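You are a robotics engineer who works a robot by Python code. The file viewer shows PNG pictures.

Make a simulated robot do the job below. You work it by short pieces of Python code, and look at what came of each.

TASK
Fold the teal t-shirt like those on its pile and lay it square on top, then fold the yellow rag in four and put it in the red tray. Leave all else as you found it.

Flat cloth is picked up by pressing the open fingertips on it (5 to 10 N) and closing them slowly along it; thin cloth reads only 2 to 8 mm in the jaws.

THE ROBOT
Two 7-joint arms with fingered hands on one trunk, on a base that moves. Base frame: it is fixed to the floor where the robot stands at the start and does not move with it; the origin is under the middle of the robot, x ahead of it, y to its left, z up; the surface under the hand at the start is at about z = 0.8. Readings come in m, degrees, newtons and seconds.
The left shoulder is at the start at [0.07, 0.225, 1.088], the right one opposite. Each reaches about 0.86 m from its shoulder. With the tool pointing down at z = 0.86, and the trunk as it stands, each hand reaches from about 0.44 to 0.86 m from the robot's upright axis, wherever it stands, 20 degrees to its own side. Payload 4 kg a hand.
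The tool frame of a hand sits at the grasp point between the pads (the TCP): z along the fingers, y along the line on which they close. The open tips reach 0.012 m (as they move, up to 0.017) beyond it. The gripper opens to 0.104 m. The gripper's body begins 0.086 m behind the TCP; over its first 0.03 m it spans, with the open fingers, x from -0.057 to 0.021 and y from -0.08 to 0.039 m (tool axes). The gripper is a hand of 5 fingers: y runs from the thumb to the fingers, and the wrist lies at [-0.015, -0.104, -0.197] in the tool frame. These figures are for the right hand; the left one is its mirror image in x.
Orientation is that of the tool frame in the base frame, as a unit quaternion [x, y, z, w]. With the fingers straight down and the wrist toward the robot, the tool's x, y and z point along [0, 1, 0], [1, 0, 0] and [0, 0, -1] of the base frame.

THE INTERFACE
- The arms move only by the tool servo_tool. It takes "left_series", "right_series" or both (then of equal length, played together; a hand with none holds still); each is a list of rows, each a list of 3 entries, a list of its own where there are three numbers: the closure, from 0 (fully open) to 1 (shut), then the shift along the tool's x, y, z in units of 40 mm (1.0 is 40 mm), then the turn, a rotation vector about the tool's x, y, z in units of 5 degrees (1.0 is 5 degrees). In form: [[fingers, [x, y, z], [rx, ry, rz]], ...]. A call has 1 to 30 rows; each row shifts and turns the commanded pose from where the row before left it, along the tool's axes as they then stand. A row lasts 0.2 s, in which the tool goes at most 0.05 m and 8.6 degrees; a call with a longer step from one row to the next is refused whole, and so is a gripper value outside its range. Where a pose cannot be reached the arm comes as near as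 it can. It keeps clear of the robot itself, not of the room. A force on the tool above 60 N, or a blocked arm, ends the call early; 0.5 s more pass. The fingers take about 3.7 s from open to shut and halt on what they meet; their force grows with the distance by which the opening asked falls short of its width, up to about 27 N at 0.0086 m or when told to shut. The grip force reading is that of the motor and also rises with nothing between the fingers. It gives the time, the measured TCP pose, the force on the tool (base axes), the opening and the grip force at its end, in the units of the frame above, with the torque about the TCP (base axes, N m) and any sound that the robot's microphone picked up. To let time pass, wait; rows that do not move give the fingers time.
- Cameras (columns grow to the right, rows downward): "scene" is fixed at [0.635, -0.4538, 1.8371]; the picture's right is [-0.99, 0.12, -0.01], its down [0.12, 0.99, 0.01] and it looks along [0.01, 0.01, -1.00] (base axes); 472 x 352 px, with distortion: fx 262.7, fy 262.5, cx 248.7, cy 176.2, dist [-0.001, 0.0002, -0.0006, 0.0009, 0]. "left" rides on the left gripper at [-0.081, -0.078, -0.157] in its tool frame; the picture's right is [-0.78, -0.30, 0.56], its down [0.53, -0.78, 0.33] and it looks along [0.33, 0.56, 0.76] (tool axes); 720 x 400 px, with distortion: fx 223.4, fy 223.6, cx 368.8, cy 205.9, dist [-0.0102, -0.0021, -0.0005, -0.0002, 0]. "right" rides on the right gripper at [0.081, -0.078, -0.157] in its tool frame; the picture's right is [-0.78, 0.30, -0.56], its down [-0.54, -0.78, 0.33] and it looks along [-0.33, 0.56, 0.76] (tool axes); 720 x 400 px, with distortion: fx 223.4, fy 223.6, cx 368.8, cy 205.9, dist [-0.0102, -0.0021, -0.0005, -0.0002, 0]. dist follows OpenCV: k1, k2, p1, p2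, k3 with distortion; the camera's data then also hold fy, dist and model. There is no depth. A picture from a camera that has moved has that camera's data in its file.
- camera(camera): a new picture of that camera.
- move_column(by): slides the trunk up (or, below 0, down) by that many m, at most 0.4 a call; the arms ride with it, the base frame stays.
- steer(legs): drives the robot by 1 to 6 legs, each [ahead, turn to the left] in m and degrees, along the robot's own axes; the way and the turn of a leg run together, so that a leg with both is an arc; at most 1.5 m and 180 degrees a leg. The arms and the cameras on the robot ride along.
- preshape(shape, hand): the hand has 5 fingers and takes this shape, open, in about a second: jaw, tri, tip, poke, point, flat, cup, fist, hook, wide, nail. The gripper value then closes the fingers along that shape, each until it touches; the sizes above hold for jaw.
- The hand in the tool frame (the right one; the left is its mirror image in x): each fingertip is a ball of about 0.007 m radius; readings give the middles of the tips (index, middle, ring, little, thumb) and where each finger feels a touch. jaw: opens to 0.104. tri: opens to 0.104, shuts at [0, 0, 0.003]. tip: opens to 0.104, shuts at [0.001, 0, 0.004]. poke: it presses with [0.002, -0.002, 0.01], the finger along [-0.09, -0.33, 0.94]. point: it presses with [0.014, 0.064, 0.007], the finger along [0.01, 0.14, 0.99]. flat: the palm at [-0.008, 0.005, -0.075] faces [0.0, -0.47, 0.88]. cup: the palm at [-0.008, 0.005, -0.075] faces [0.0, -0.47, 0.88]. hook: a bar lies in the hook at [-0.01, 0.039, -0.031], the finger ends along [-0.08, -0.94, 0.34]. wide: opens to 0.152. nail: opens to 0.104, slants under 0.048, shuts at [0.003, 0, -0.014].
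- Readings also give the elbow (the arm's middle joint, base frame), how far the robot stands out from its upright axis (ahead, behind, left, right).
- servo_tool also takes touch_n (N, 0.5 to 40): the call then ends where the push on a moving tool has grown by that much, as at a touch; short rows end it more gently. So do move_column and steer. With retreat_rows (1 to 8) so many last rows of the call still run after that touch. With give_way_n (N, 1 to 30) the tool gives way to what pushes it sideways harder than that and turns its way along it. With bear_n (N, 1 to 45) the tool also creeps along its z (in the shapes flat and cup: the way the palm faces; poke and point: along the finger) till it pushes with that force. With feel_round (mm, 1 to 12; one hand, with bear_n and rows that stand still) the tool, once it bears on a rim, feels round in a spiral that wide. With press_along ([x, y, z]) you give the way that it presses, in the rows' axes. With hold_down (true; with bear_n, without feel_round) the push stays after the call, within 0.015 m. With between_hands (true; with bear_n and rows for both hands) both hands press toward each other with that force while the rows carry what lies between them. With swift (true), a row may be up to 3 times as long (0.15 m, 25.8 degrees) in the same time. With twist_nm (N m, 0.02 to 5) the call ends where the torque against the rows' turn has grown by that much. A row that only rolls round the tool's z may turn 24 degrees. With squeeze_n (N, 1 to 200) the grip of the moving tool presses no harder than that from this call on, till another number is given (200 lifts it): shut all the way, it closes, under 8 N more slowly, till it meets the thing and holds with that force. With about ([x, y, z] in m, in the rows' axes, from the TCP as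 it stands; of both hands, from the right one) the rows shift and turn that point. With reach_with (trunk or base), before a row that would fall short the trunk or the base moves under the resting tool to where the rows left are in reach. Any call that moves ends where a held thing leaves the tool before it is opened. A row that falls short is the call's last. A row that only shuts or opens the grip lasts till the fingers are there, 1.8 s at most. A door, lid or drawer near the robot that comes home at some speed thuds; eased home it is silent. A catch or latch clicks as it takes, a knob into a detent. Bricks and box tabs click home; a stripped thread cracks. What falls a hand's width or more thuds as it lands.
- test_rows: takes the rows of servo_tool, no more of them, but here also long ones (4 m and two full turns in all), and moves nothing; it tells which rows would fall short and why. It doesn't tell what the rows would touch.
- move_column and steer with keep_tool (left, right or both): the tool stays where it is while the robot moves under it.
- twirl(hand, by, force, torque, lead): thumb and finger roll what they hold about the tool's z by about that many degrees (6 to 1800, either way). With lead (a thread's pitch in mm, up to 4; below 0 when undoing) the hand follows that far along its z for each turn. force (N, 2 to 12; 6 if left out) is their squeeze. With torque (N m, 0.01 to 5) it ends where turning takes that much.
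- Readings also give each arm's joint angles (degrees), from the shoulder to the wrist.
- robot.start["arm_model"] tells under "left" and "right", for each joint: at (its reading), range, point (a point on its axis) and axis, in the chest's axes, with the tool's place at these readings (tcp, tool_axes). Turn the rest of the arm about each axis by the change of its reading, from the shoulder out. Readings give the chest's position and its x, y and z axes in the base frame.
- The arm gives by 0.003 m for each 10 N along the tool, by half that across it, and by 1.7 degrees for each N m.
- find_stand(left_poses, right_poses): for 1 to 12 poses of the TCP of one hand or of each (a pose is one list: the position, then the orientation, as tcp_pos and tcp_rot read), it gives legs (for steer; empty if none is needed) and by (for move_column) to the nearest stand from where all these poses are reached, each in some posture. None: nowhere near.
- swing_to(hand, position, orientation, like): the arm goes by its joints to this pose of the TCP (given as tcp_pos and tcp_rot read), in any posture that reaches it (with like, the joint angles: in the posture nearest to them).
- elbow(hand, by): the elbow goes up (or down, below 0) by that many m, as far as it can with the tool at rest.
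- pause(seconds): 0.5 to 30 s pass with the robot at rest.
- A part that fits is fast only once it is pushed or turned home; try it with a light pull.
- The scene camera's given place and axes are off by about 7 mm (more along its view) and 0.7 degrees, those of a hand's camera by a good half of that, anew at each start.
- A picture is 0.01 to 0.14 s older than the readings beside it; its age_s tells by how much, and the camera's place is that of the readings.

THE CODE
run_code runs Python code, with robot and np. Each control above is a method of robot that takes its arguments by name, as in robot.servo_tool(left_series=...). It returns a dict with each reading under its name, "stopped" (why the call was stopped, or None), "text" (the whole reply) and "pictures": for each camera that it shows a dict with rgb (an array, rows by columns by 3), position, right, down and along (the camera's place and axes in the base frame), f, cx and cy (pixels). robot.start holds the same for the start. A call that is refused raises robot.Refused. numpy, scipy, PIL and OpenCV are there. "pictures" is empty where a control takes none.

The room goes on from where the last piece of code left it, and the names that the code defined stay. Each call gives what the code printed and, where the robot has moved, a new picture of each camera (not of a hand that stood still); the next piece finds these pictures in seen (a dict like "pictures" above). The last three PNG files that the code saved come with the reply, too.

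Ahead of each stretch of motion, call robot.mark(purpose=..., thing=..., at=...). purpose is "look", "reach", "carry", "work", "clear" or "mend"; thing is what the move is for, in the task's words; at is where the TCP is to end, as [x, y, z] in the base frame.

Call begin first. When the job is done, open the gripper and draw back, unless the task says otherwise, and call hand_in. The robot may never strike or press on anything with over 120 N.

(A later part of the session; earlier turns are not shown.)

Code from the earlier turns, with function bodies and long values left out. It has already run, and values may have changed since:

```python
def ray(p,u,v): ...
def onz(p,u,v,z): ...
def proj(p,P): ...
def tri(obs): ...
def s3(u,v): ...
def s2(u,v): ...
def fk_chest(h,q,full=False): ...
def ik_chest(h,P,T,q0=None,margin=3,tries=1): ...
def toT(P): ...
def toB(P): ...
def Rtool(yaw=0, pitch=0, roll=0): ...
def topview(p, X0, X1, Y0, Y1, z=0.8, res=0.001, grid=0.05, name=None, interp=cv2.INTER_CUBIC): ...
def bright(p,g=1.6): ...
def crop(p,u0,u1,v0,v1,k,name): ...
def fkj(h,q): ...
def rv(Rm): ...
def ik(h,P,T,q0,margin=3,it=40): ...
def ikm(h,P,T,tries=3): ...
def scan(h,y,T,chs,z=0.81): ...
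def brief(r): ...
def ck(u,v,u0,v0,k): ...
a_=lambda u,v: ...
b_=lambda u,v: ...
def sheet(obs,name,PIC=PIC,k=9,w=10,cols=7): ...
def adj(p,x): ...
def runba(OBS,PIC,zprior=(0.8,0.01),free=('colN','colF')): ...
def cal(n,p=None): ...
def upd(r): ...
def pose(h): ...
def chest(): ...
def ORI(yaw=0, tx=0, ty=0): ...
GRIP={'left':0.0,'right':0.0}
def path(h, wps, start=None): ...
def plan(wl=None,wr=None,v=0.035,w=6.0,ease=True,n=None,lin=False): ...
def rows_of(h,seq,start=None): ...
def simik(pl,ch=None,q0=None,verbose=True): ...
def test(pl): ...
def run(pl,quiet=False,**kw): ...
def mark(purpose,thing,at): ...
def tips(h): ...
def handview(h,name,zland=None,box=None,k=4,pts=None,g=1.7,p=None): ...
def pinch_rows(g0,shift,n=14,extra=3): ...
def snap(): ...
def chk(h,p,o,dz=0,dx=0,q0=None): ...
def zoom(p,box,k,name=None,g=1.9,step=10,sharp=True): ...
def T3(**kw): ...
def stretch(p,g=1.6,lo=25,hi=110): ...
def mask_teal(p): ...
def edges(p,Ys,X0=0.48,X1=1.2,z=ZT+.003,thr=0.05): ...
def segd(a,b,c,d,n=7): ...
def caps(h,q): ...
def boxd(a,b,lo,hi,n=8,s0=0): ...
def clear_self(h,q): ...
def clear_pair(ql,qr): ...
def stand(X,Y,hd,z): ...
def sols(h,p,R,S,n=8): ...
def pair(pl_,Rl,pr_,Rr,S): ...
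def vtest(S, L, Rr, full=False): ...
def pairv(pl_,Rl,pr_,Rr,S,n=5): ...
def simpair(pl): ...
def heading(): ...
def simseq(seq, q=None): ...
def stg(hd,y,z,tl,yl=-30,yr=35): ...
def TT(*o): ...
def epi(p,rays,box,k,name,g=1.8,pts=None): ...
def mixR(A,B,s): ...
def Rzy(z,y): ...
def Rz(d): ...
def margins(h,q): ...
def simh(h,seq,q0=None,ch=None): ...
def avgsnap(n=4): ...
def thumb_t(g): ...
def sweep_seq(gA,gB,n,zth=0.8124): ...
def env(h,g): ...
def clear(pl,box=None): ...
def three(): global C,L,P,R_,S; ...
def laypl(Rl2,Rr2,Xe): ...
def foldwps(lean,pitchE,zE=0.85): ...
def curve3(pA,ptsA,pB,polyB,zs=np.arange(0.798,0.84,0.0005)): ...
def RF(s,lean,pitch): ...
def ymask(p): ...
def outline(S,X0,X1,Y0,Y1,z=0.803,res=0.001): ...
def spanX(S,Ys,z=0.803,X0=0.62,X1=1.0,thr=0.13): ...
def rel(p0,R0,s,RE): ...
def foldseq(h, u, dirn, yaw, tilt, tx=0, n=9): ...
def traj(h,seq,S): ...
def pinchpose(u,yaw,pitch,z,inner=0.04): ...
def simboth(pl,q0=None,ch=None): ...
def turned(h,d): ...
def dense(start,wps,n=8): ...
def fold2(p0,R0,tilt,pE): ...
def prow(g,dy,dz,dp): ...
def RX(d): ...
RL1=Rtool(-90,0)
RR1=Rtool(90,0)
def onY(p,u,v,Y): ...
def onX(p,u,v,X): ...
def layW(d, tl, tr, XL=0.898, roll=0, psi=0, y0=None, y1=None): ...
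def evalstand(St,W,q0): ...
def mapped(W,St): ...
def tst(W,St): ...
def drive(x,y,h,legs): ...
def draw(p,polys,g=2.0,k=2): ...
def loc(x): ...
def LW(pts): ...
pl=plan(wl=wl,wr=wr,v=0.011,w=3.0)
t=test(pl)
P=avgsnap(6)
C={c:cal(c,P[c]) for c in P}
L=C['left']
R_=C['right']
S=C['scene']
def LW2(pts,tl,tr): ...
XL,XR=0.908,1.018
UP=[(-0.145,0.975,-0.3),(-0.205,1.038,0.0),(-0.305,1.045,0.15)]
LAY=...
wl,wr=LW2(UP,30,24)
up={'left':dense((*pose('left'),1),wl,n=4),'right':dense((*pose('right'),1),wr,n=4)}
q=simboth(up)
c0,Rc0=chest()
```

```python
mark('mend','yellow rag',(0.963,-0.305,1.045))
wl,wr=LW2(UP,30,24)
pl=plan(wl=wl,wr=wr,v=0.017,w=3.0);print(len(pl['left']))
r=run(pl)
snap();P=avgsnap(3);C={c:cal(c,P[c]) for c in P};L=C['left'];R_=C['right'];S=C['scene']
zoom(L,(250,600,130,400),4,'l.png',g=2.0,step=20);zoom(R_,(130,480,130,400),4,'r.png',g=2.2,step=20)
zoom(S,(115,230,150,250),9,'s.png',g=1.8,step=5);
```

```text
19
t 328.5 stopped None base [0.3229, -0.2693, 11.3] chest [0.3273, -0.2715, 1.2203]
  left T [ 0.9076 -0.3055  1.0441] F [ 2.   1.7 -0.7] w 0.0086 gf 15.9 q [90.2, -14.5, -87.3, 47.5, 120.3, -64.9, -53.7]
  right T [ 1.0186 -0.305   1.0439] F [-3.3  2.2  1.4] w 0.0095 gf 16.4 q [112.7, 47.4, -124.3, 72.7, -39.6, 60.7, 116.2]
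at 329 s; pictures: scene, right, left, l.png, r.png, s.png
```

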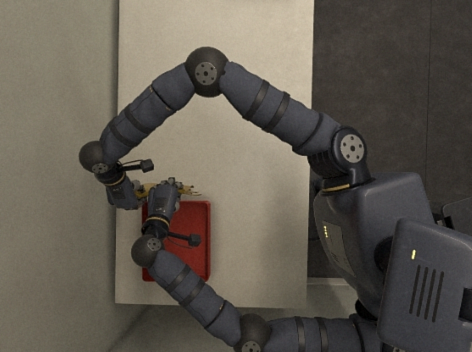

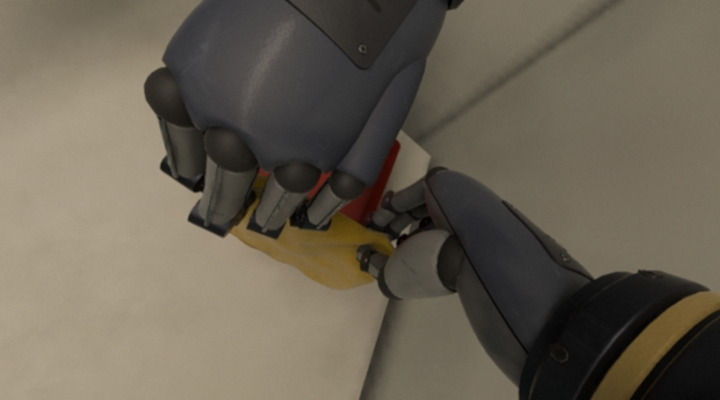

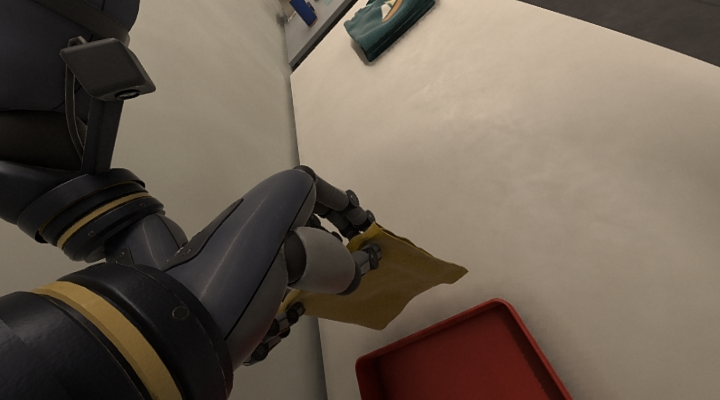

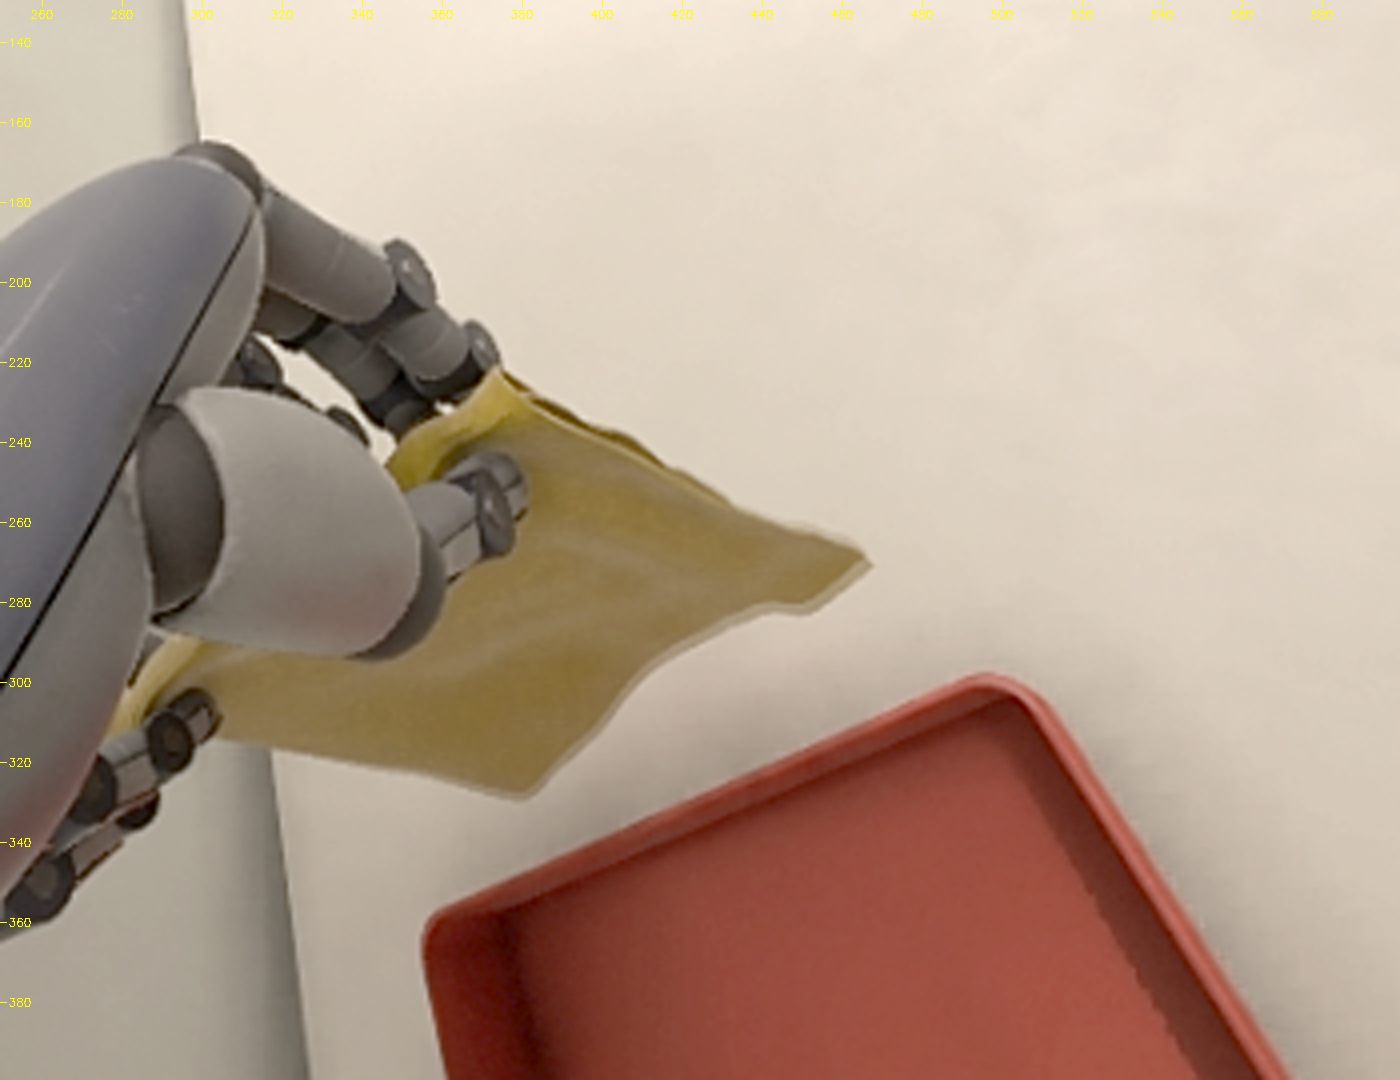

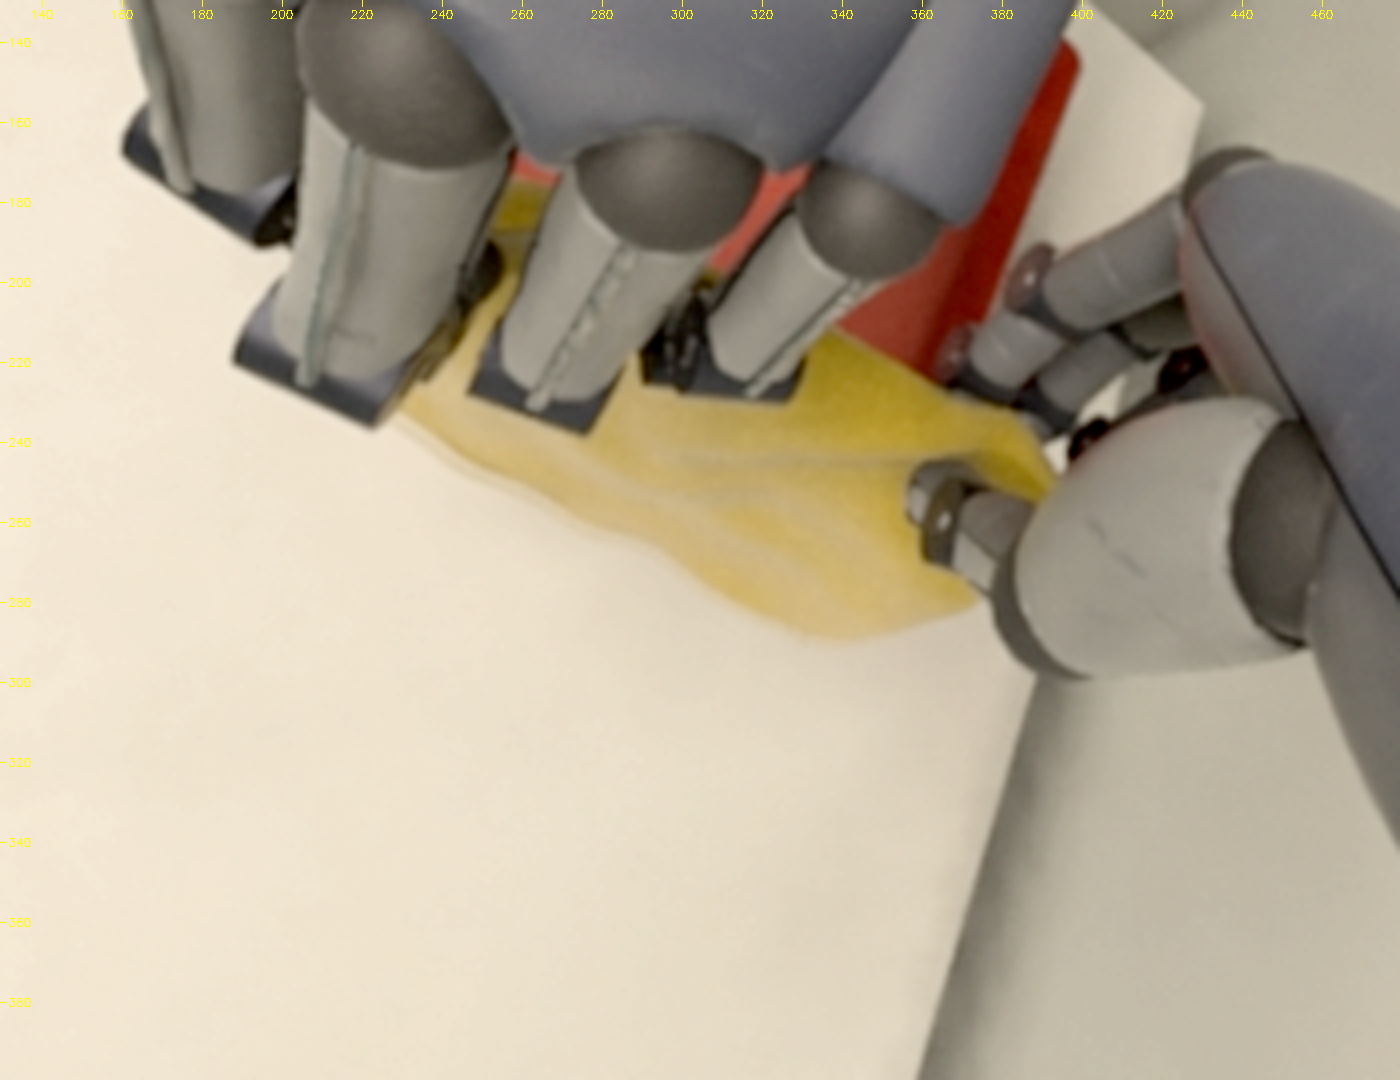

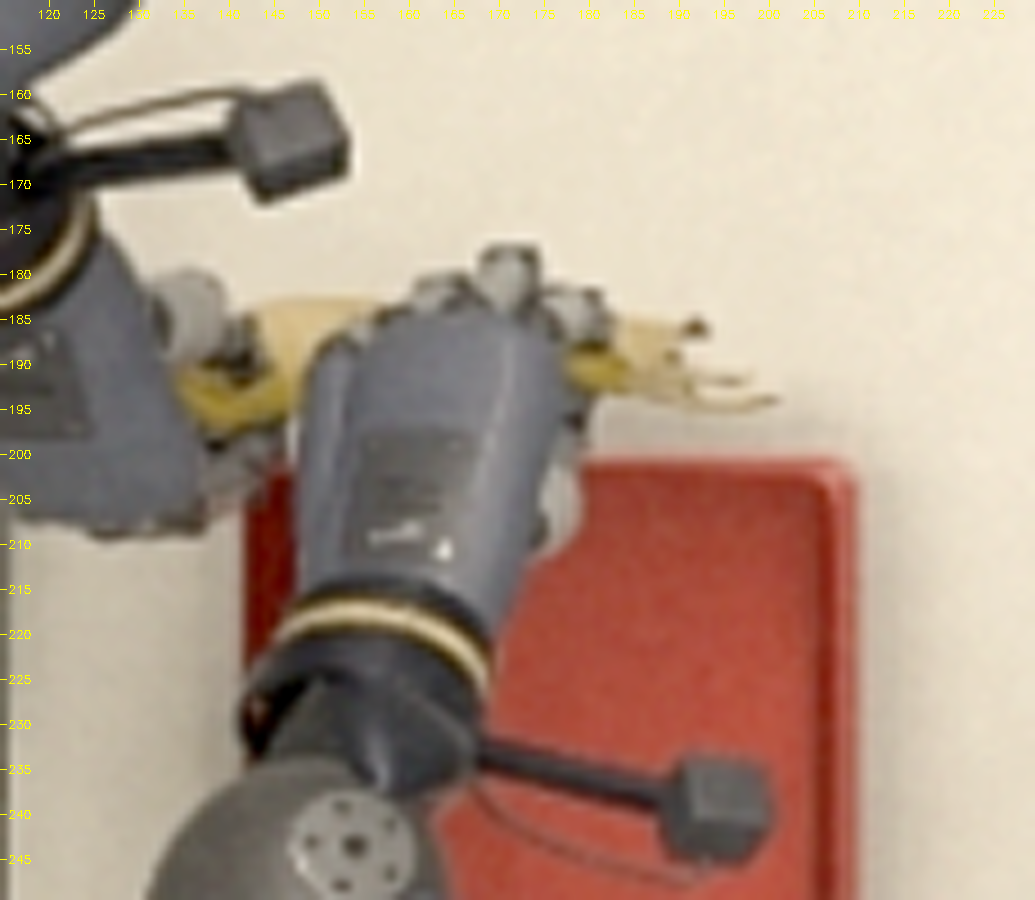

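```python
mark('carry','yellow rag',(0.963,-0.097,0.846))
r=upd(robot.move_column(by=-0.07));brief(r)
wl,wr=LW2([(-0.27,0.964,0.22),(-0.237,0.942,0.38),(-0.203,0.908,0.6),(-0.178,0.882,0.78)],32,28)
pl=plan(wl=wl,wr=wr,v=0.011,w=3.0);print(len(pl['left']))
t=test(pl)
def look3():
    global P,C,L,R_,S
    P=avgsnap(3);C={c:cal(c,P[c]) for c in P};L=C['left'];R_=C['right'];S=C['scene']
    zoom(L,(250,620,100,400),4,'l.png',g=2.0,step=20);zoom(R_,(110,480,100,400),4,'r.png',g=2.2,step=20)
    zoom(S,(125,230,175,290),9,'s.png',g=1.8,step=5)
if 'every row is in reach' in t['text']:
    r=run(pl);look3()
```

```text
t 330.9 stopped None base [0.3229, -0.2693, 11.3] chest [0.327, -0.2715, 1.1489]
  left T [ 0.9075 -0.3059  0.9755] F [ 3.1  0.8 -1.8] w 0.0086 gf 16.1 q [91.0, -14.5, -88.1, 47.4, 121.6, -64.6, -54.0]
  right T [ 1.0188 -0.3051  0.975 ] F [-2.7  2.2  2.5] w 0.0095 gf 16.0 q [113.5, 47.1, -125.4, 72.6, -38.7, 60.6, 115.9]
18
every row is in reach
left fingertips at the last pose, as now bent (base frame): [[0.87, -0.298, 0.882], [0.888, -0.3, 0.883], [0.906, -0.298, 0.883], [0.921, -0.295, 0.895], [0.879, -0.284, 0.88]]
right fingertips at the last pose, as now bent (base frame): [[0.983, -0.289, 0.872], [1.001, -0.292, 0.873], [1.017, -0.297, 0.877], [1.033, -0.292, 0.888], [0.987, -0.302, 0.882]]
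t 335.1 stopped None base [0.3229, -0.2693, 11.3] chest [0.3272, -0.2714, 1.1509]
  left T [ 0.9077 -0.178   0.8807] F [ 1.4 -0.   0. ] w 0.0085 gf 15.5 q [69.9, 7.1, -77.3, 54.9, 128.6, -64.0, -79.6]
  right T [ 1.0181 -0.1783  0.8803] F [-3.2 -0.3 -0.1] w 0.0095 gf 16.2 q [100.7, 19.7, -124.8, 57.5, -52.4, 59.3, 134.1]
at 335 s; pictures: scene, right, left, l.png, r.png, s.png
```

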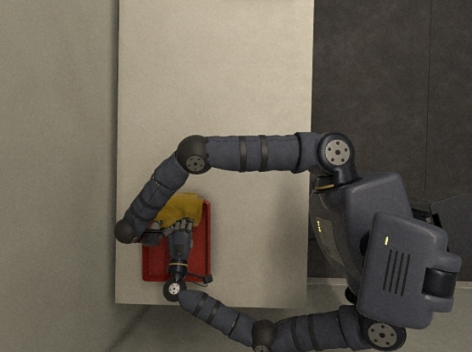

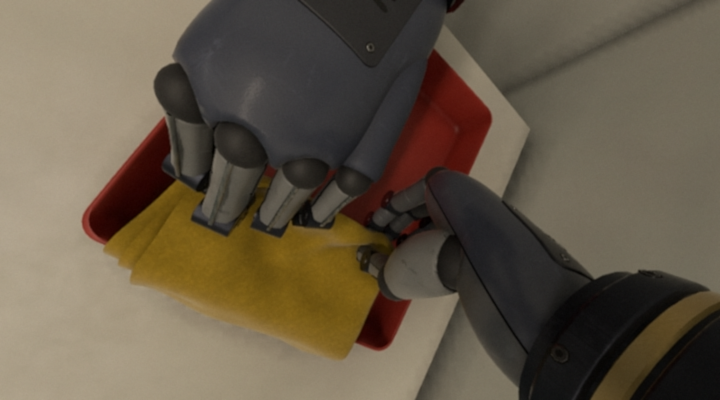

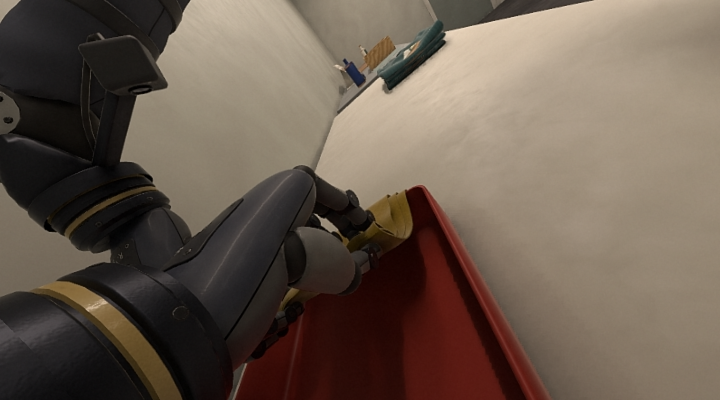

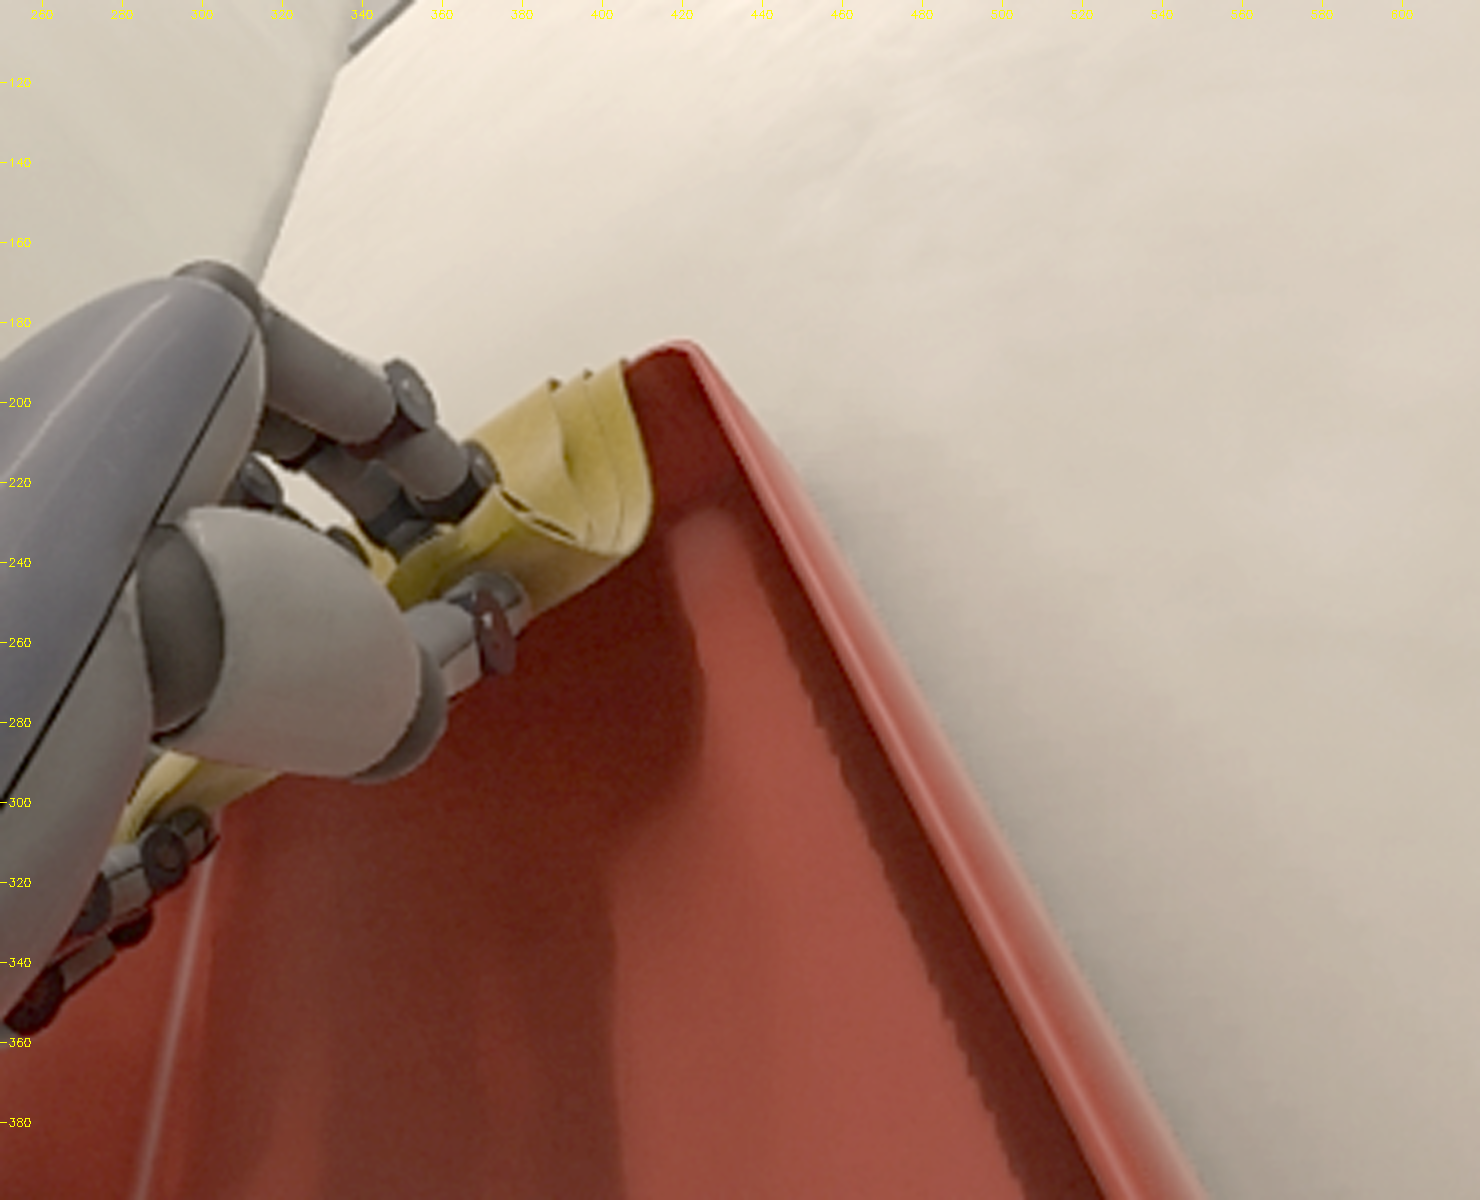

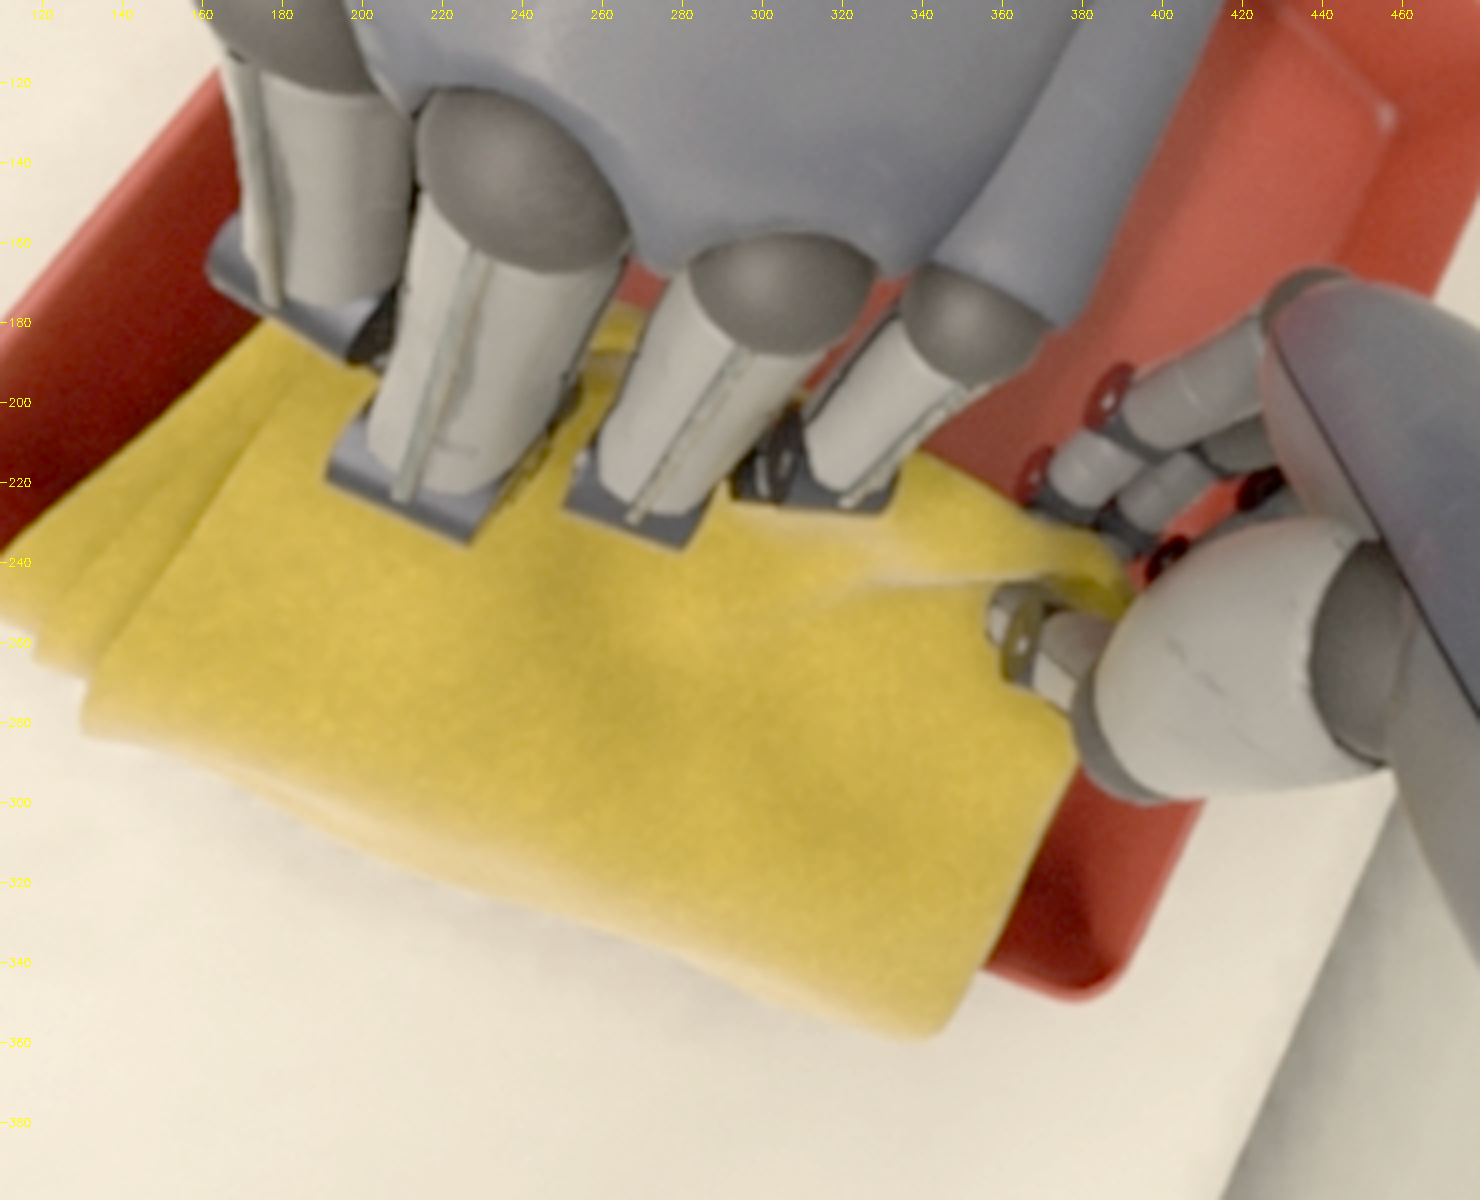

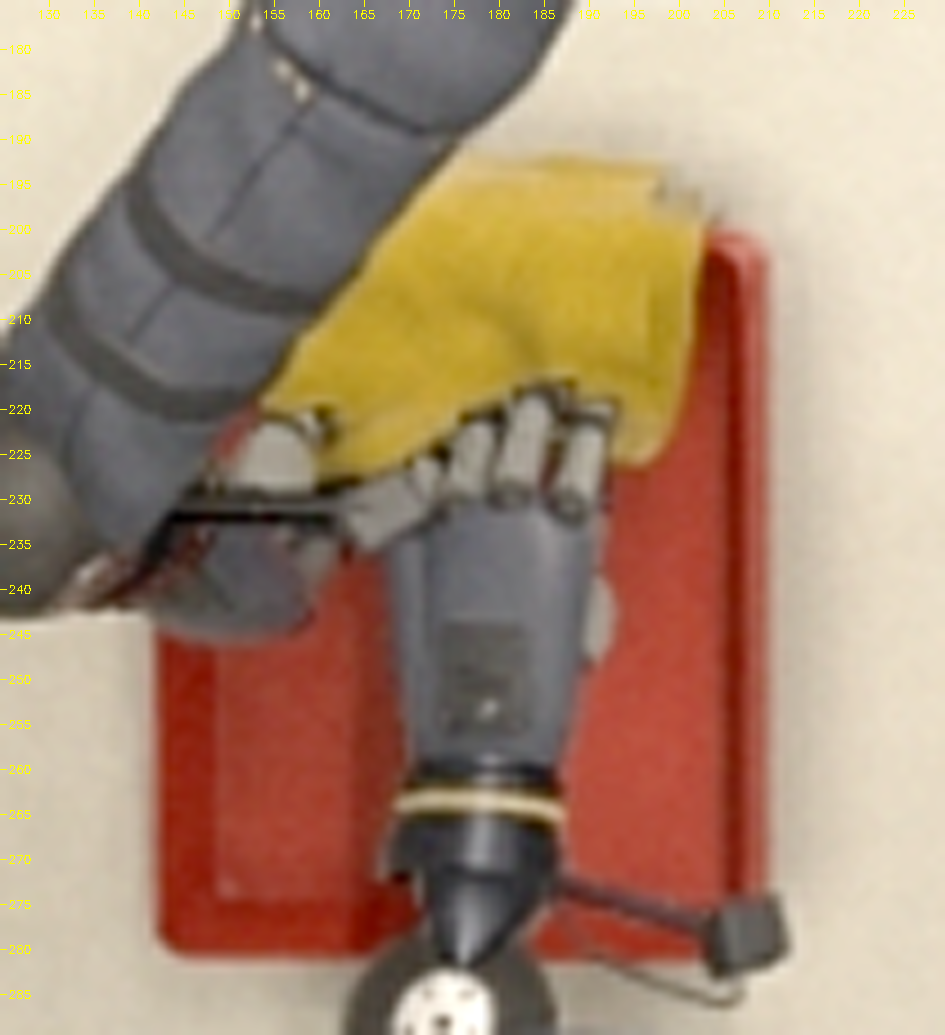

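```python
wl,wr=LW2([(-0.160,0.864,0.88),(-0.132,0.850,0.96),(-0.090,0.842,1.0)],33,27)
pl=plan(wl=wl,wr=wr,v=0.009,w=3.0);print(len(pl['left']))
simboth(pl);t=test(pl)
if 'every row is in reach' in t['text']:
    r=run(pl);look3()
```

```text
14
left err 0.3 q [ 64.  10. -71.  41. 135. -77. -96.] self 0.077 mg 29
right err 0.2 q [  89.   -3. -124.   25.  -51.   69.  130.] self 0.064 mg 20
pair [0.027 0.027 0.027 0.028 0.028 0.028 0.028 0.028 0.028 0.028 0.028 0.028
 0.028 0.027]
every row is in reach
left fingertips at the last pose, as now bent (base frame): [[0.881, -0.211, 0.845], [0.899, -0.214, 0.846], [0.917, -0.21, 0.846], [0.932, -0.206, 0.857], [0.89, -0.197, 0.84]]
right fingertips at the last pose, as now bent (base frame): [[0.993, -0.203, 0.834], [1.011, -0.205, 0.834], [1.027, -0.209, 0.838], [1.044, -0.204, 0.848], [0.997, -0.214, 0.843]]
t 338.5 stopped None base [0.3229, -0.2693, 11.3] chest [0.3272, -0.2713, 1.1506]
  left T [ 0.9082 -0.0893  0.8419] F [ 1.3 -0.1  0.4] w 0.0085 gf 16.9 q [64.5, 10.7, -71.6, 41.5, 135.1, -76.7, -96.2]
  right T [ 1.0175 -0.0899  0.8422] F [-3.3  1.4  0.5] w 0.0095 gf 15.7 q [88.3, -2.2, -120.3, 24.8, -55.0, 69.6, 130.3]
at 339 s; pictures: scene, right, left, l.png, r.png, s.png
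```

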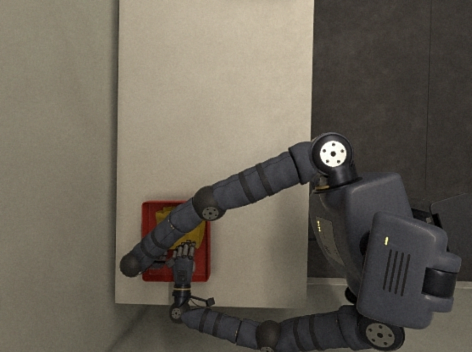

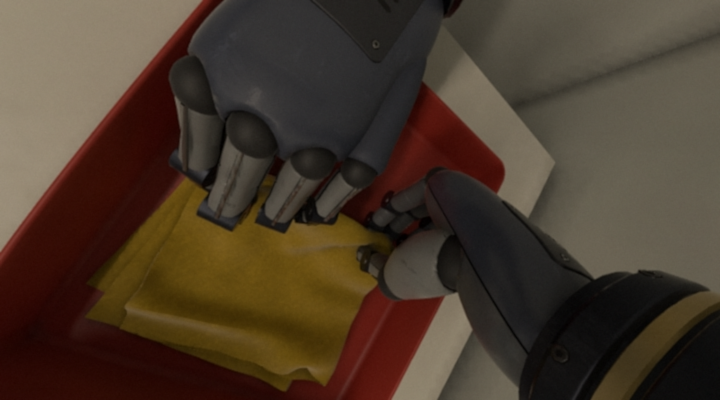

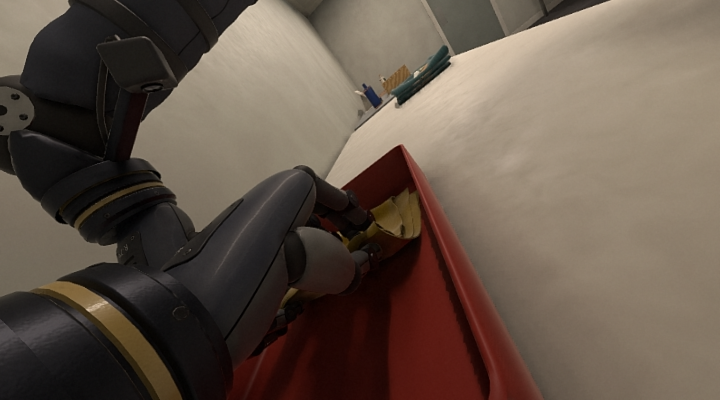

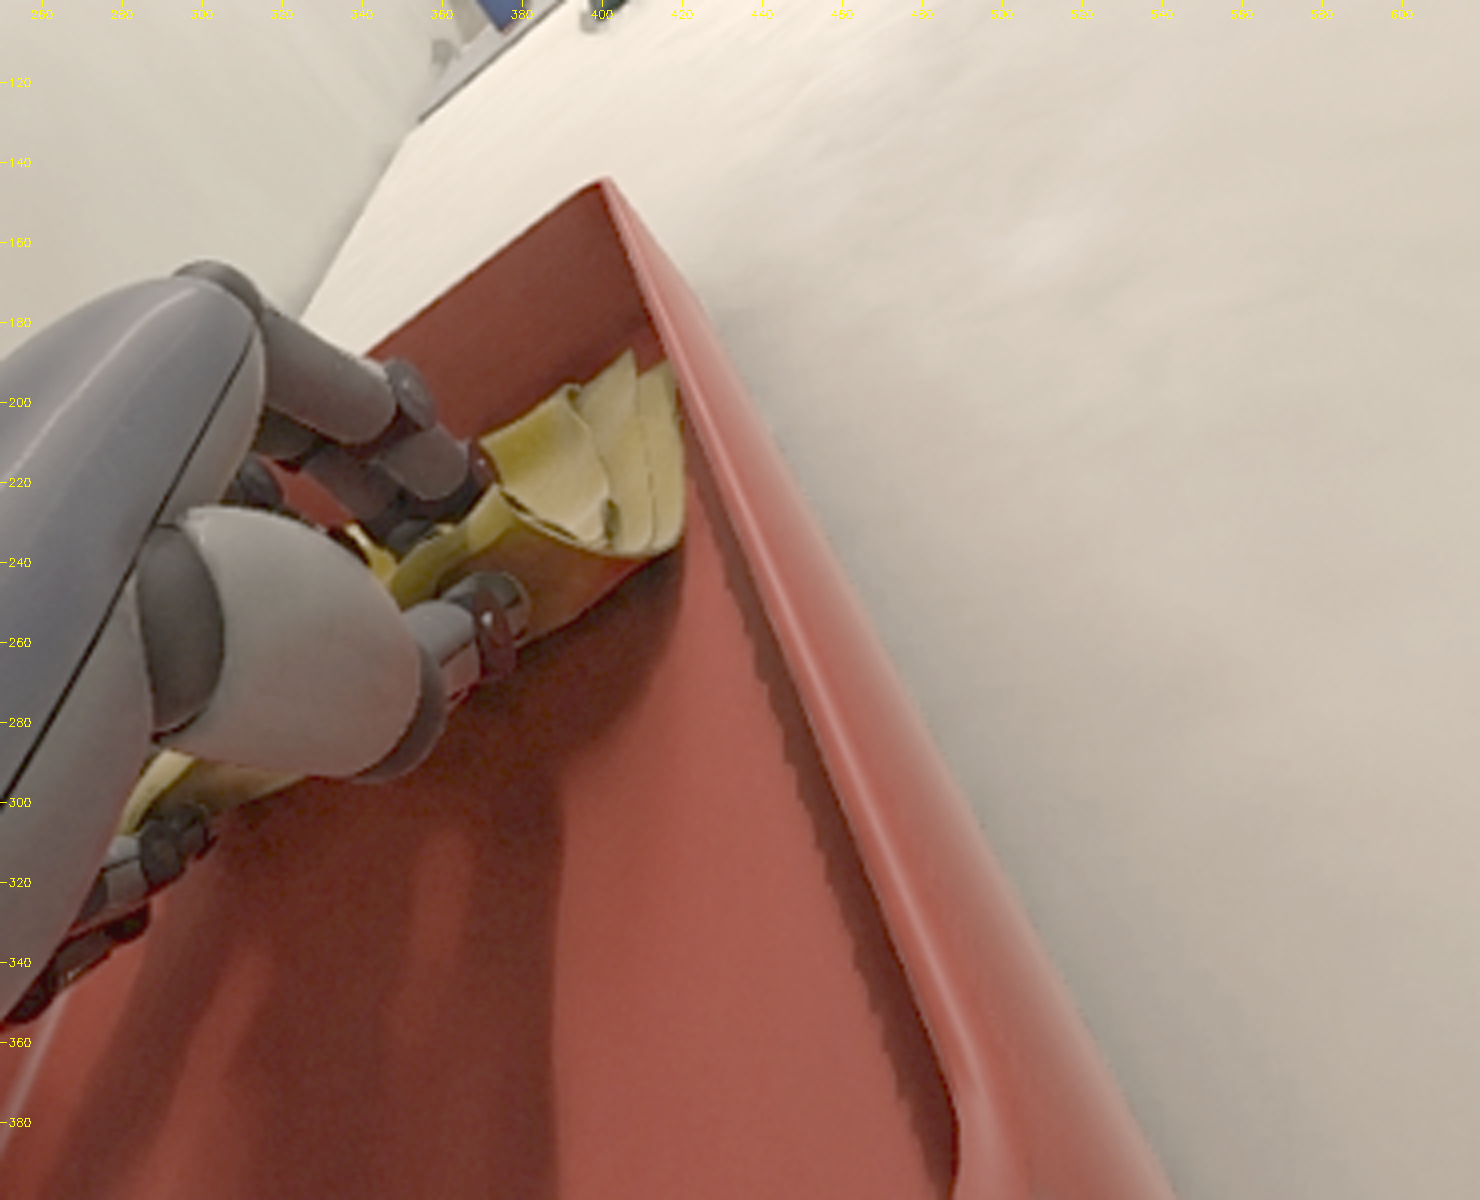

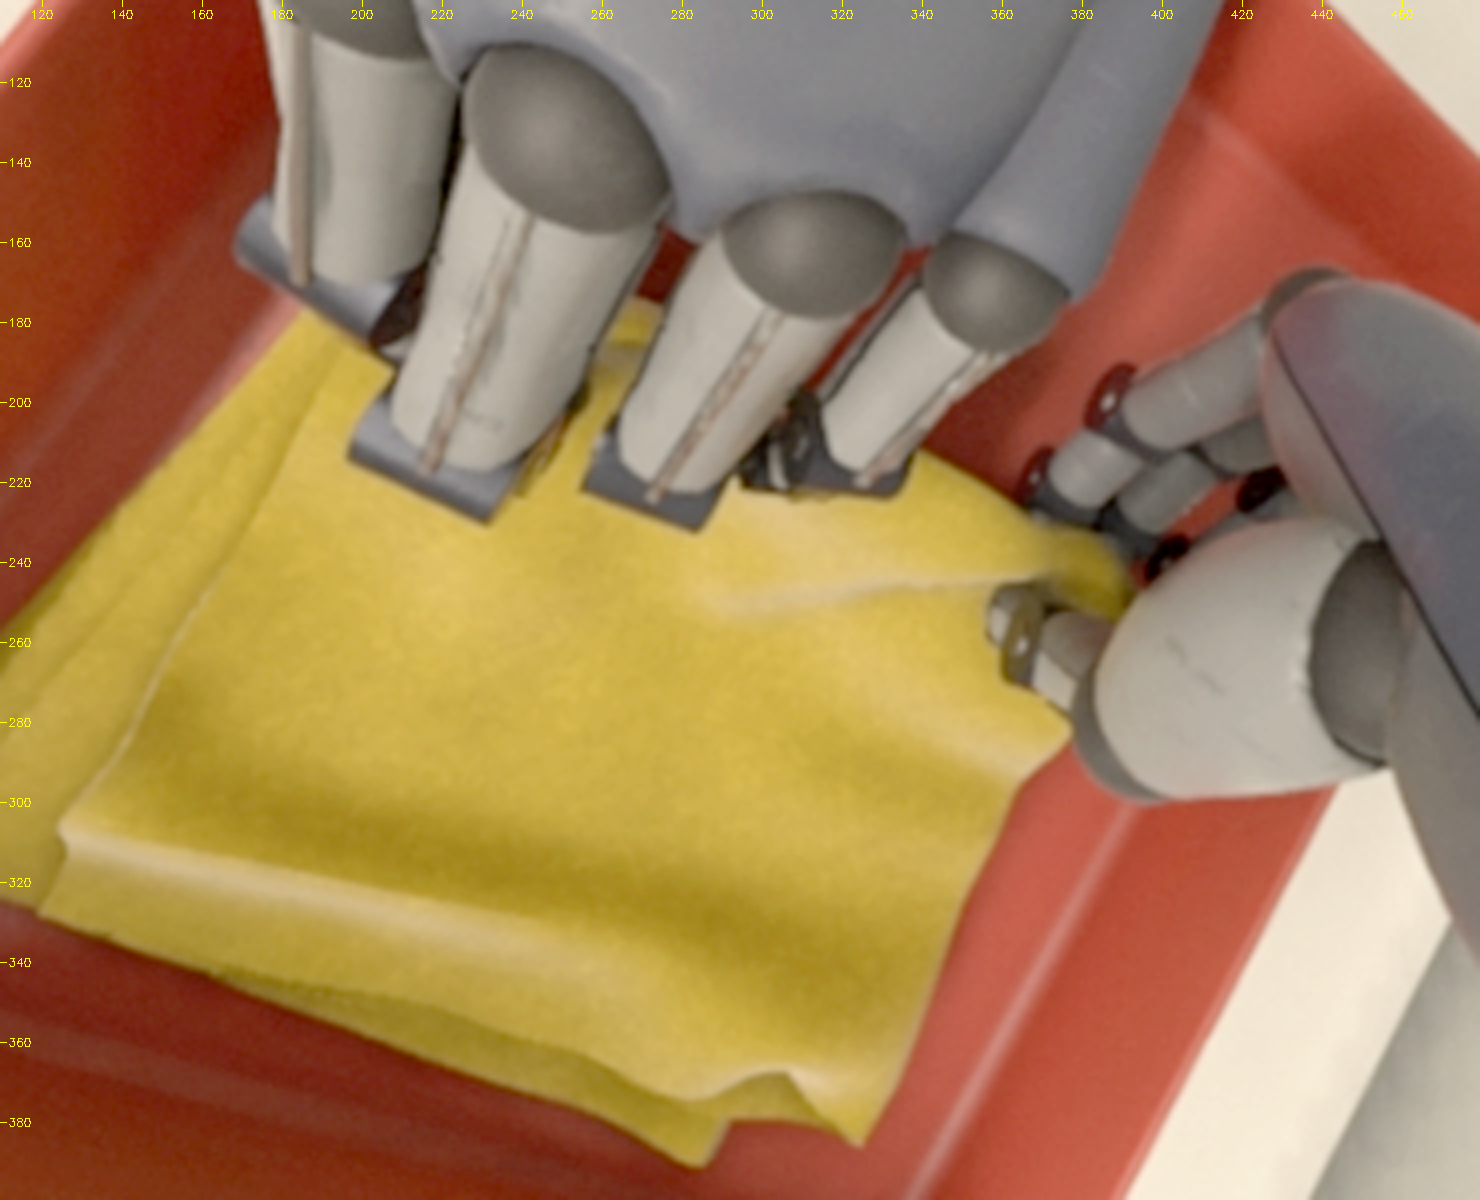

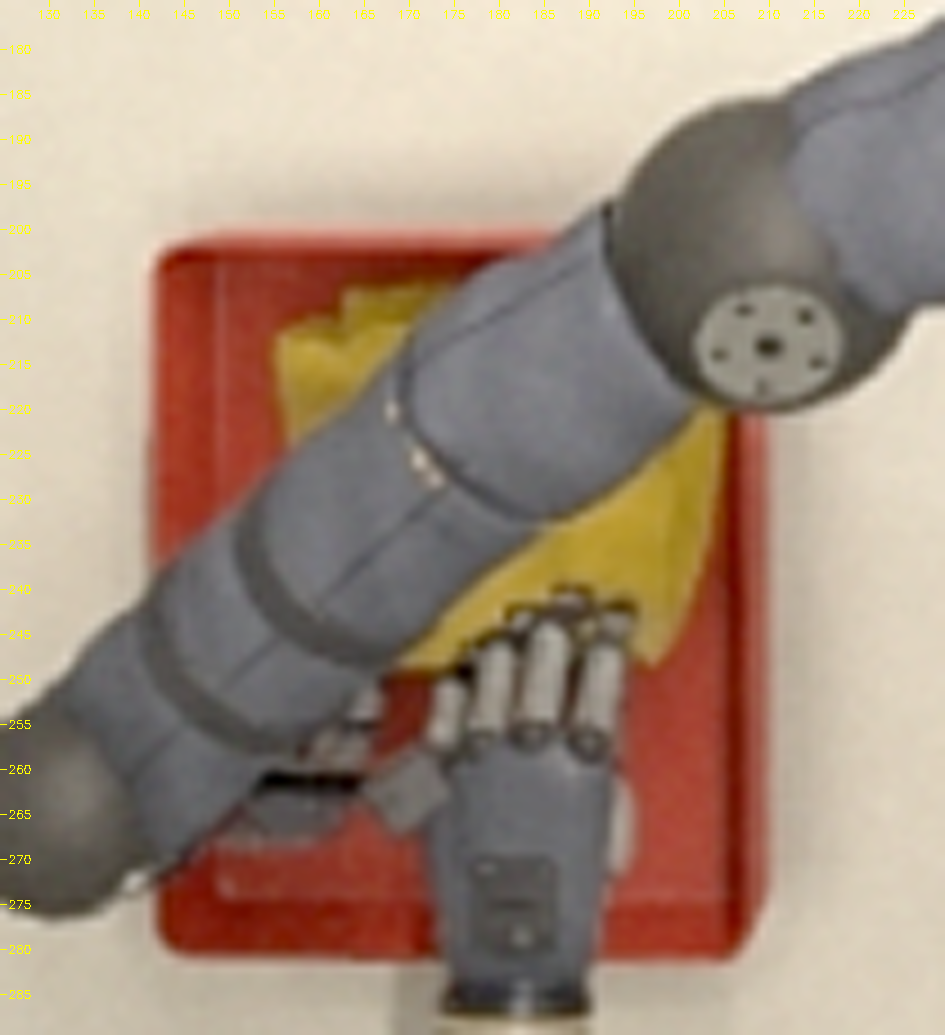

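```python
print('hump',TT((L,391,196),(R_,124,306)))
mark('clear','yellow rag',(0.963,-0.078,0.95))
gs=np.linspace(1,0.62,7)[1:]
rows=[[float(g),[0,0,0],[0,0,0]] for g in gs]+[[0.62,[0,0,0],[0,0,0]]]*2
wl,wr=LW2([(-0.074,0.858,0.85),(-0.068,0.895,0.55),(-0.078,0.95,0.3)],33,24)
wl=[(p,R,0.62) for p,R,g in wl];wr=[(p,R,0.62) for p,R,g in wr]
GRIP['left']=GRIP['right']=0.62
pl=plan(wl=wl,wr=wr,v=0.012,w=3.0)
simboth(pl);clear(pl,box=np.array([[0.84,0.038,0.79],[1.1,0.046,0.862]]));t=test(pl)
if 'every row is in reach' in t['text']:
    r=upd(robot.servo_tool(left_series=rows+rows_of('left',pl['left']),right_series=rows+rows_of('right',pl['right'])));brief(r)
    look3()
else: GRIP['left']=GRIP['right']=1.0
```

```text
hump (array([ 0.895 , -0.2077,  0.8199]), array([0.0014, 0.0014]))
left err 0.2 q [ 83.  15. -81.  60. 124. -74. -70.] self 0.082 mg 29
right err 0.2 q [  99.   15. -111.   50.  -49.   60.  133.] self 0.065 mg 21
pair [0.027 0.028 0.028 0.028 0.028 0.028 0.027 0.027 0.027 0.027 0.027 0.027
 0.027]
{'left': ('tray 0.021 at 2', 'lowest 0.816'), 'right': ('tray 0.045 at 2', 'lowest 0.818')}
every row is in reach
left fingertips at the last pose, as now bent (base frame): [[0.883, -0.199, 0.948], [0.9, -0.202, 0.948], [0.918, -0.199, 0.951], [0.933, -0.2, 0.963], [0.892, -0.185, 0.949]]
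right fingertips at the last pose, as now bent (base frame): [[0.996, -0.189, 0.946], [1.014, -0.191, 0.946], [1.03, -0.197, 0.948], [1.046, -0.195, 0.961], [1.0, -0.203, 0.951]]
t 344.3 stopped None base [0.3229, -0.2693, 11.3] chest [0.3271, -0.2714, 1.1499]
  left T [ 0.9079 -0.0777  0.9501] F [ 0.5 -0.2 -0.9] w 0.0403 gf 0.0 q [82.8, 15.2, -80.4, 59.8, 123.8, -74.3, -70.3]
  right T [ 1.0191 -0.0776  0.9502] F [-1.5  0.5  1.7] w 0.0385 gf 0.0 q [97.3, 15.2, -106.0, 48.6, -54.3, 62.4, 134.1]
at 344 s; pictures: scene, right, left, l.png, r.png, s.png
```

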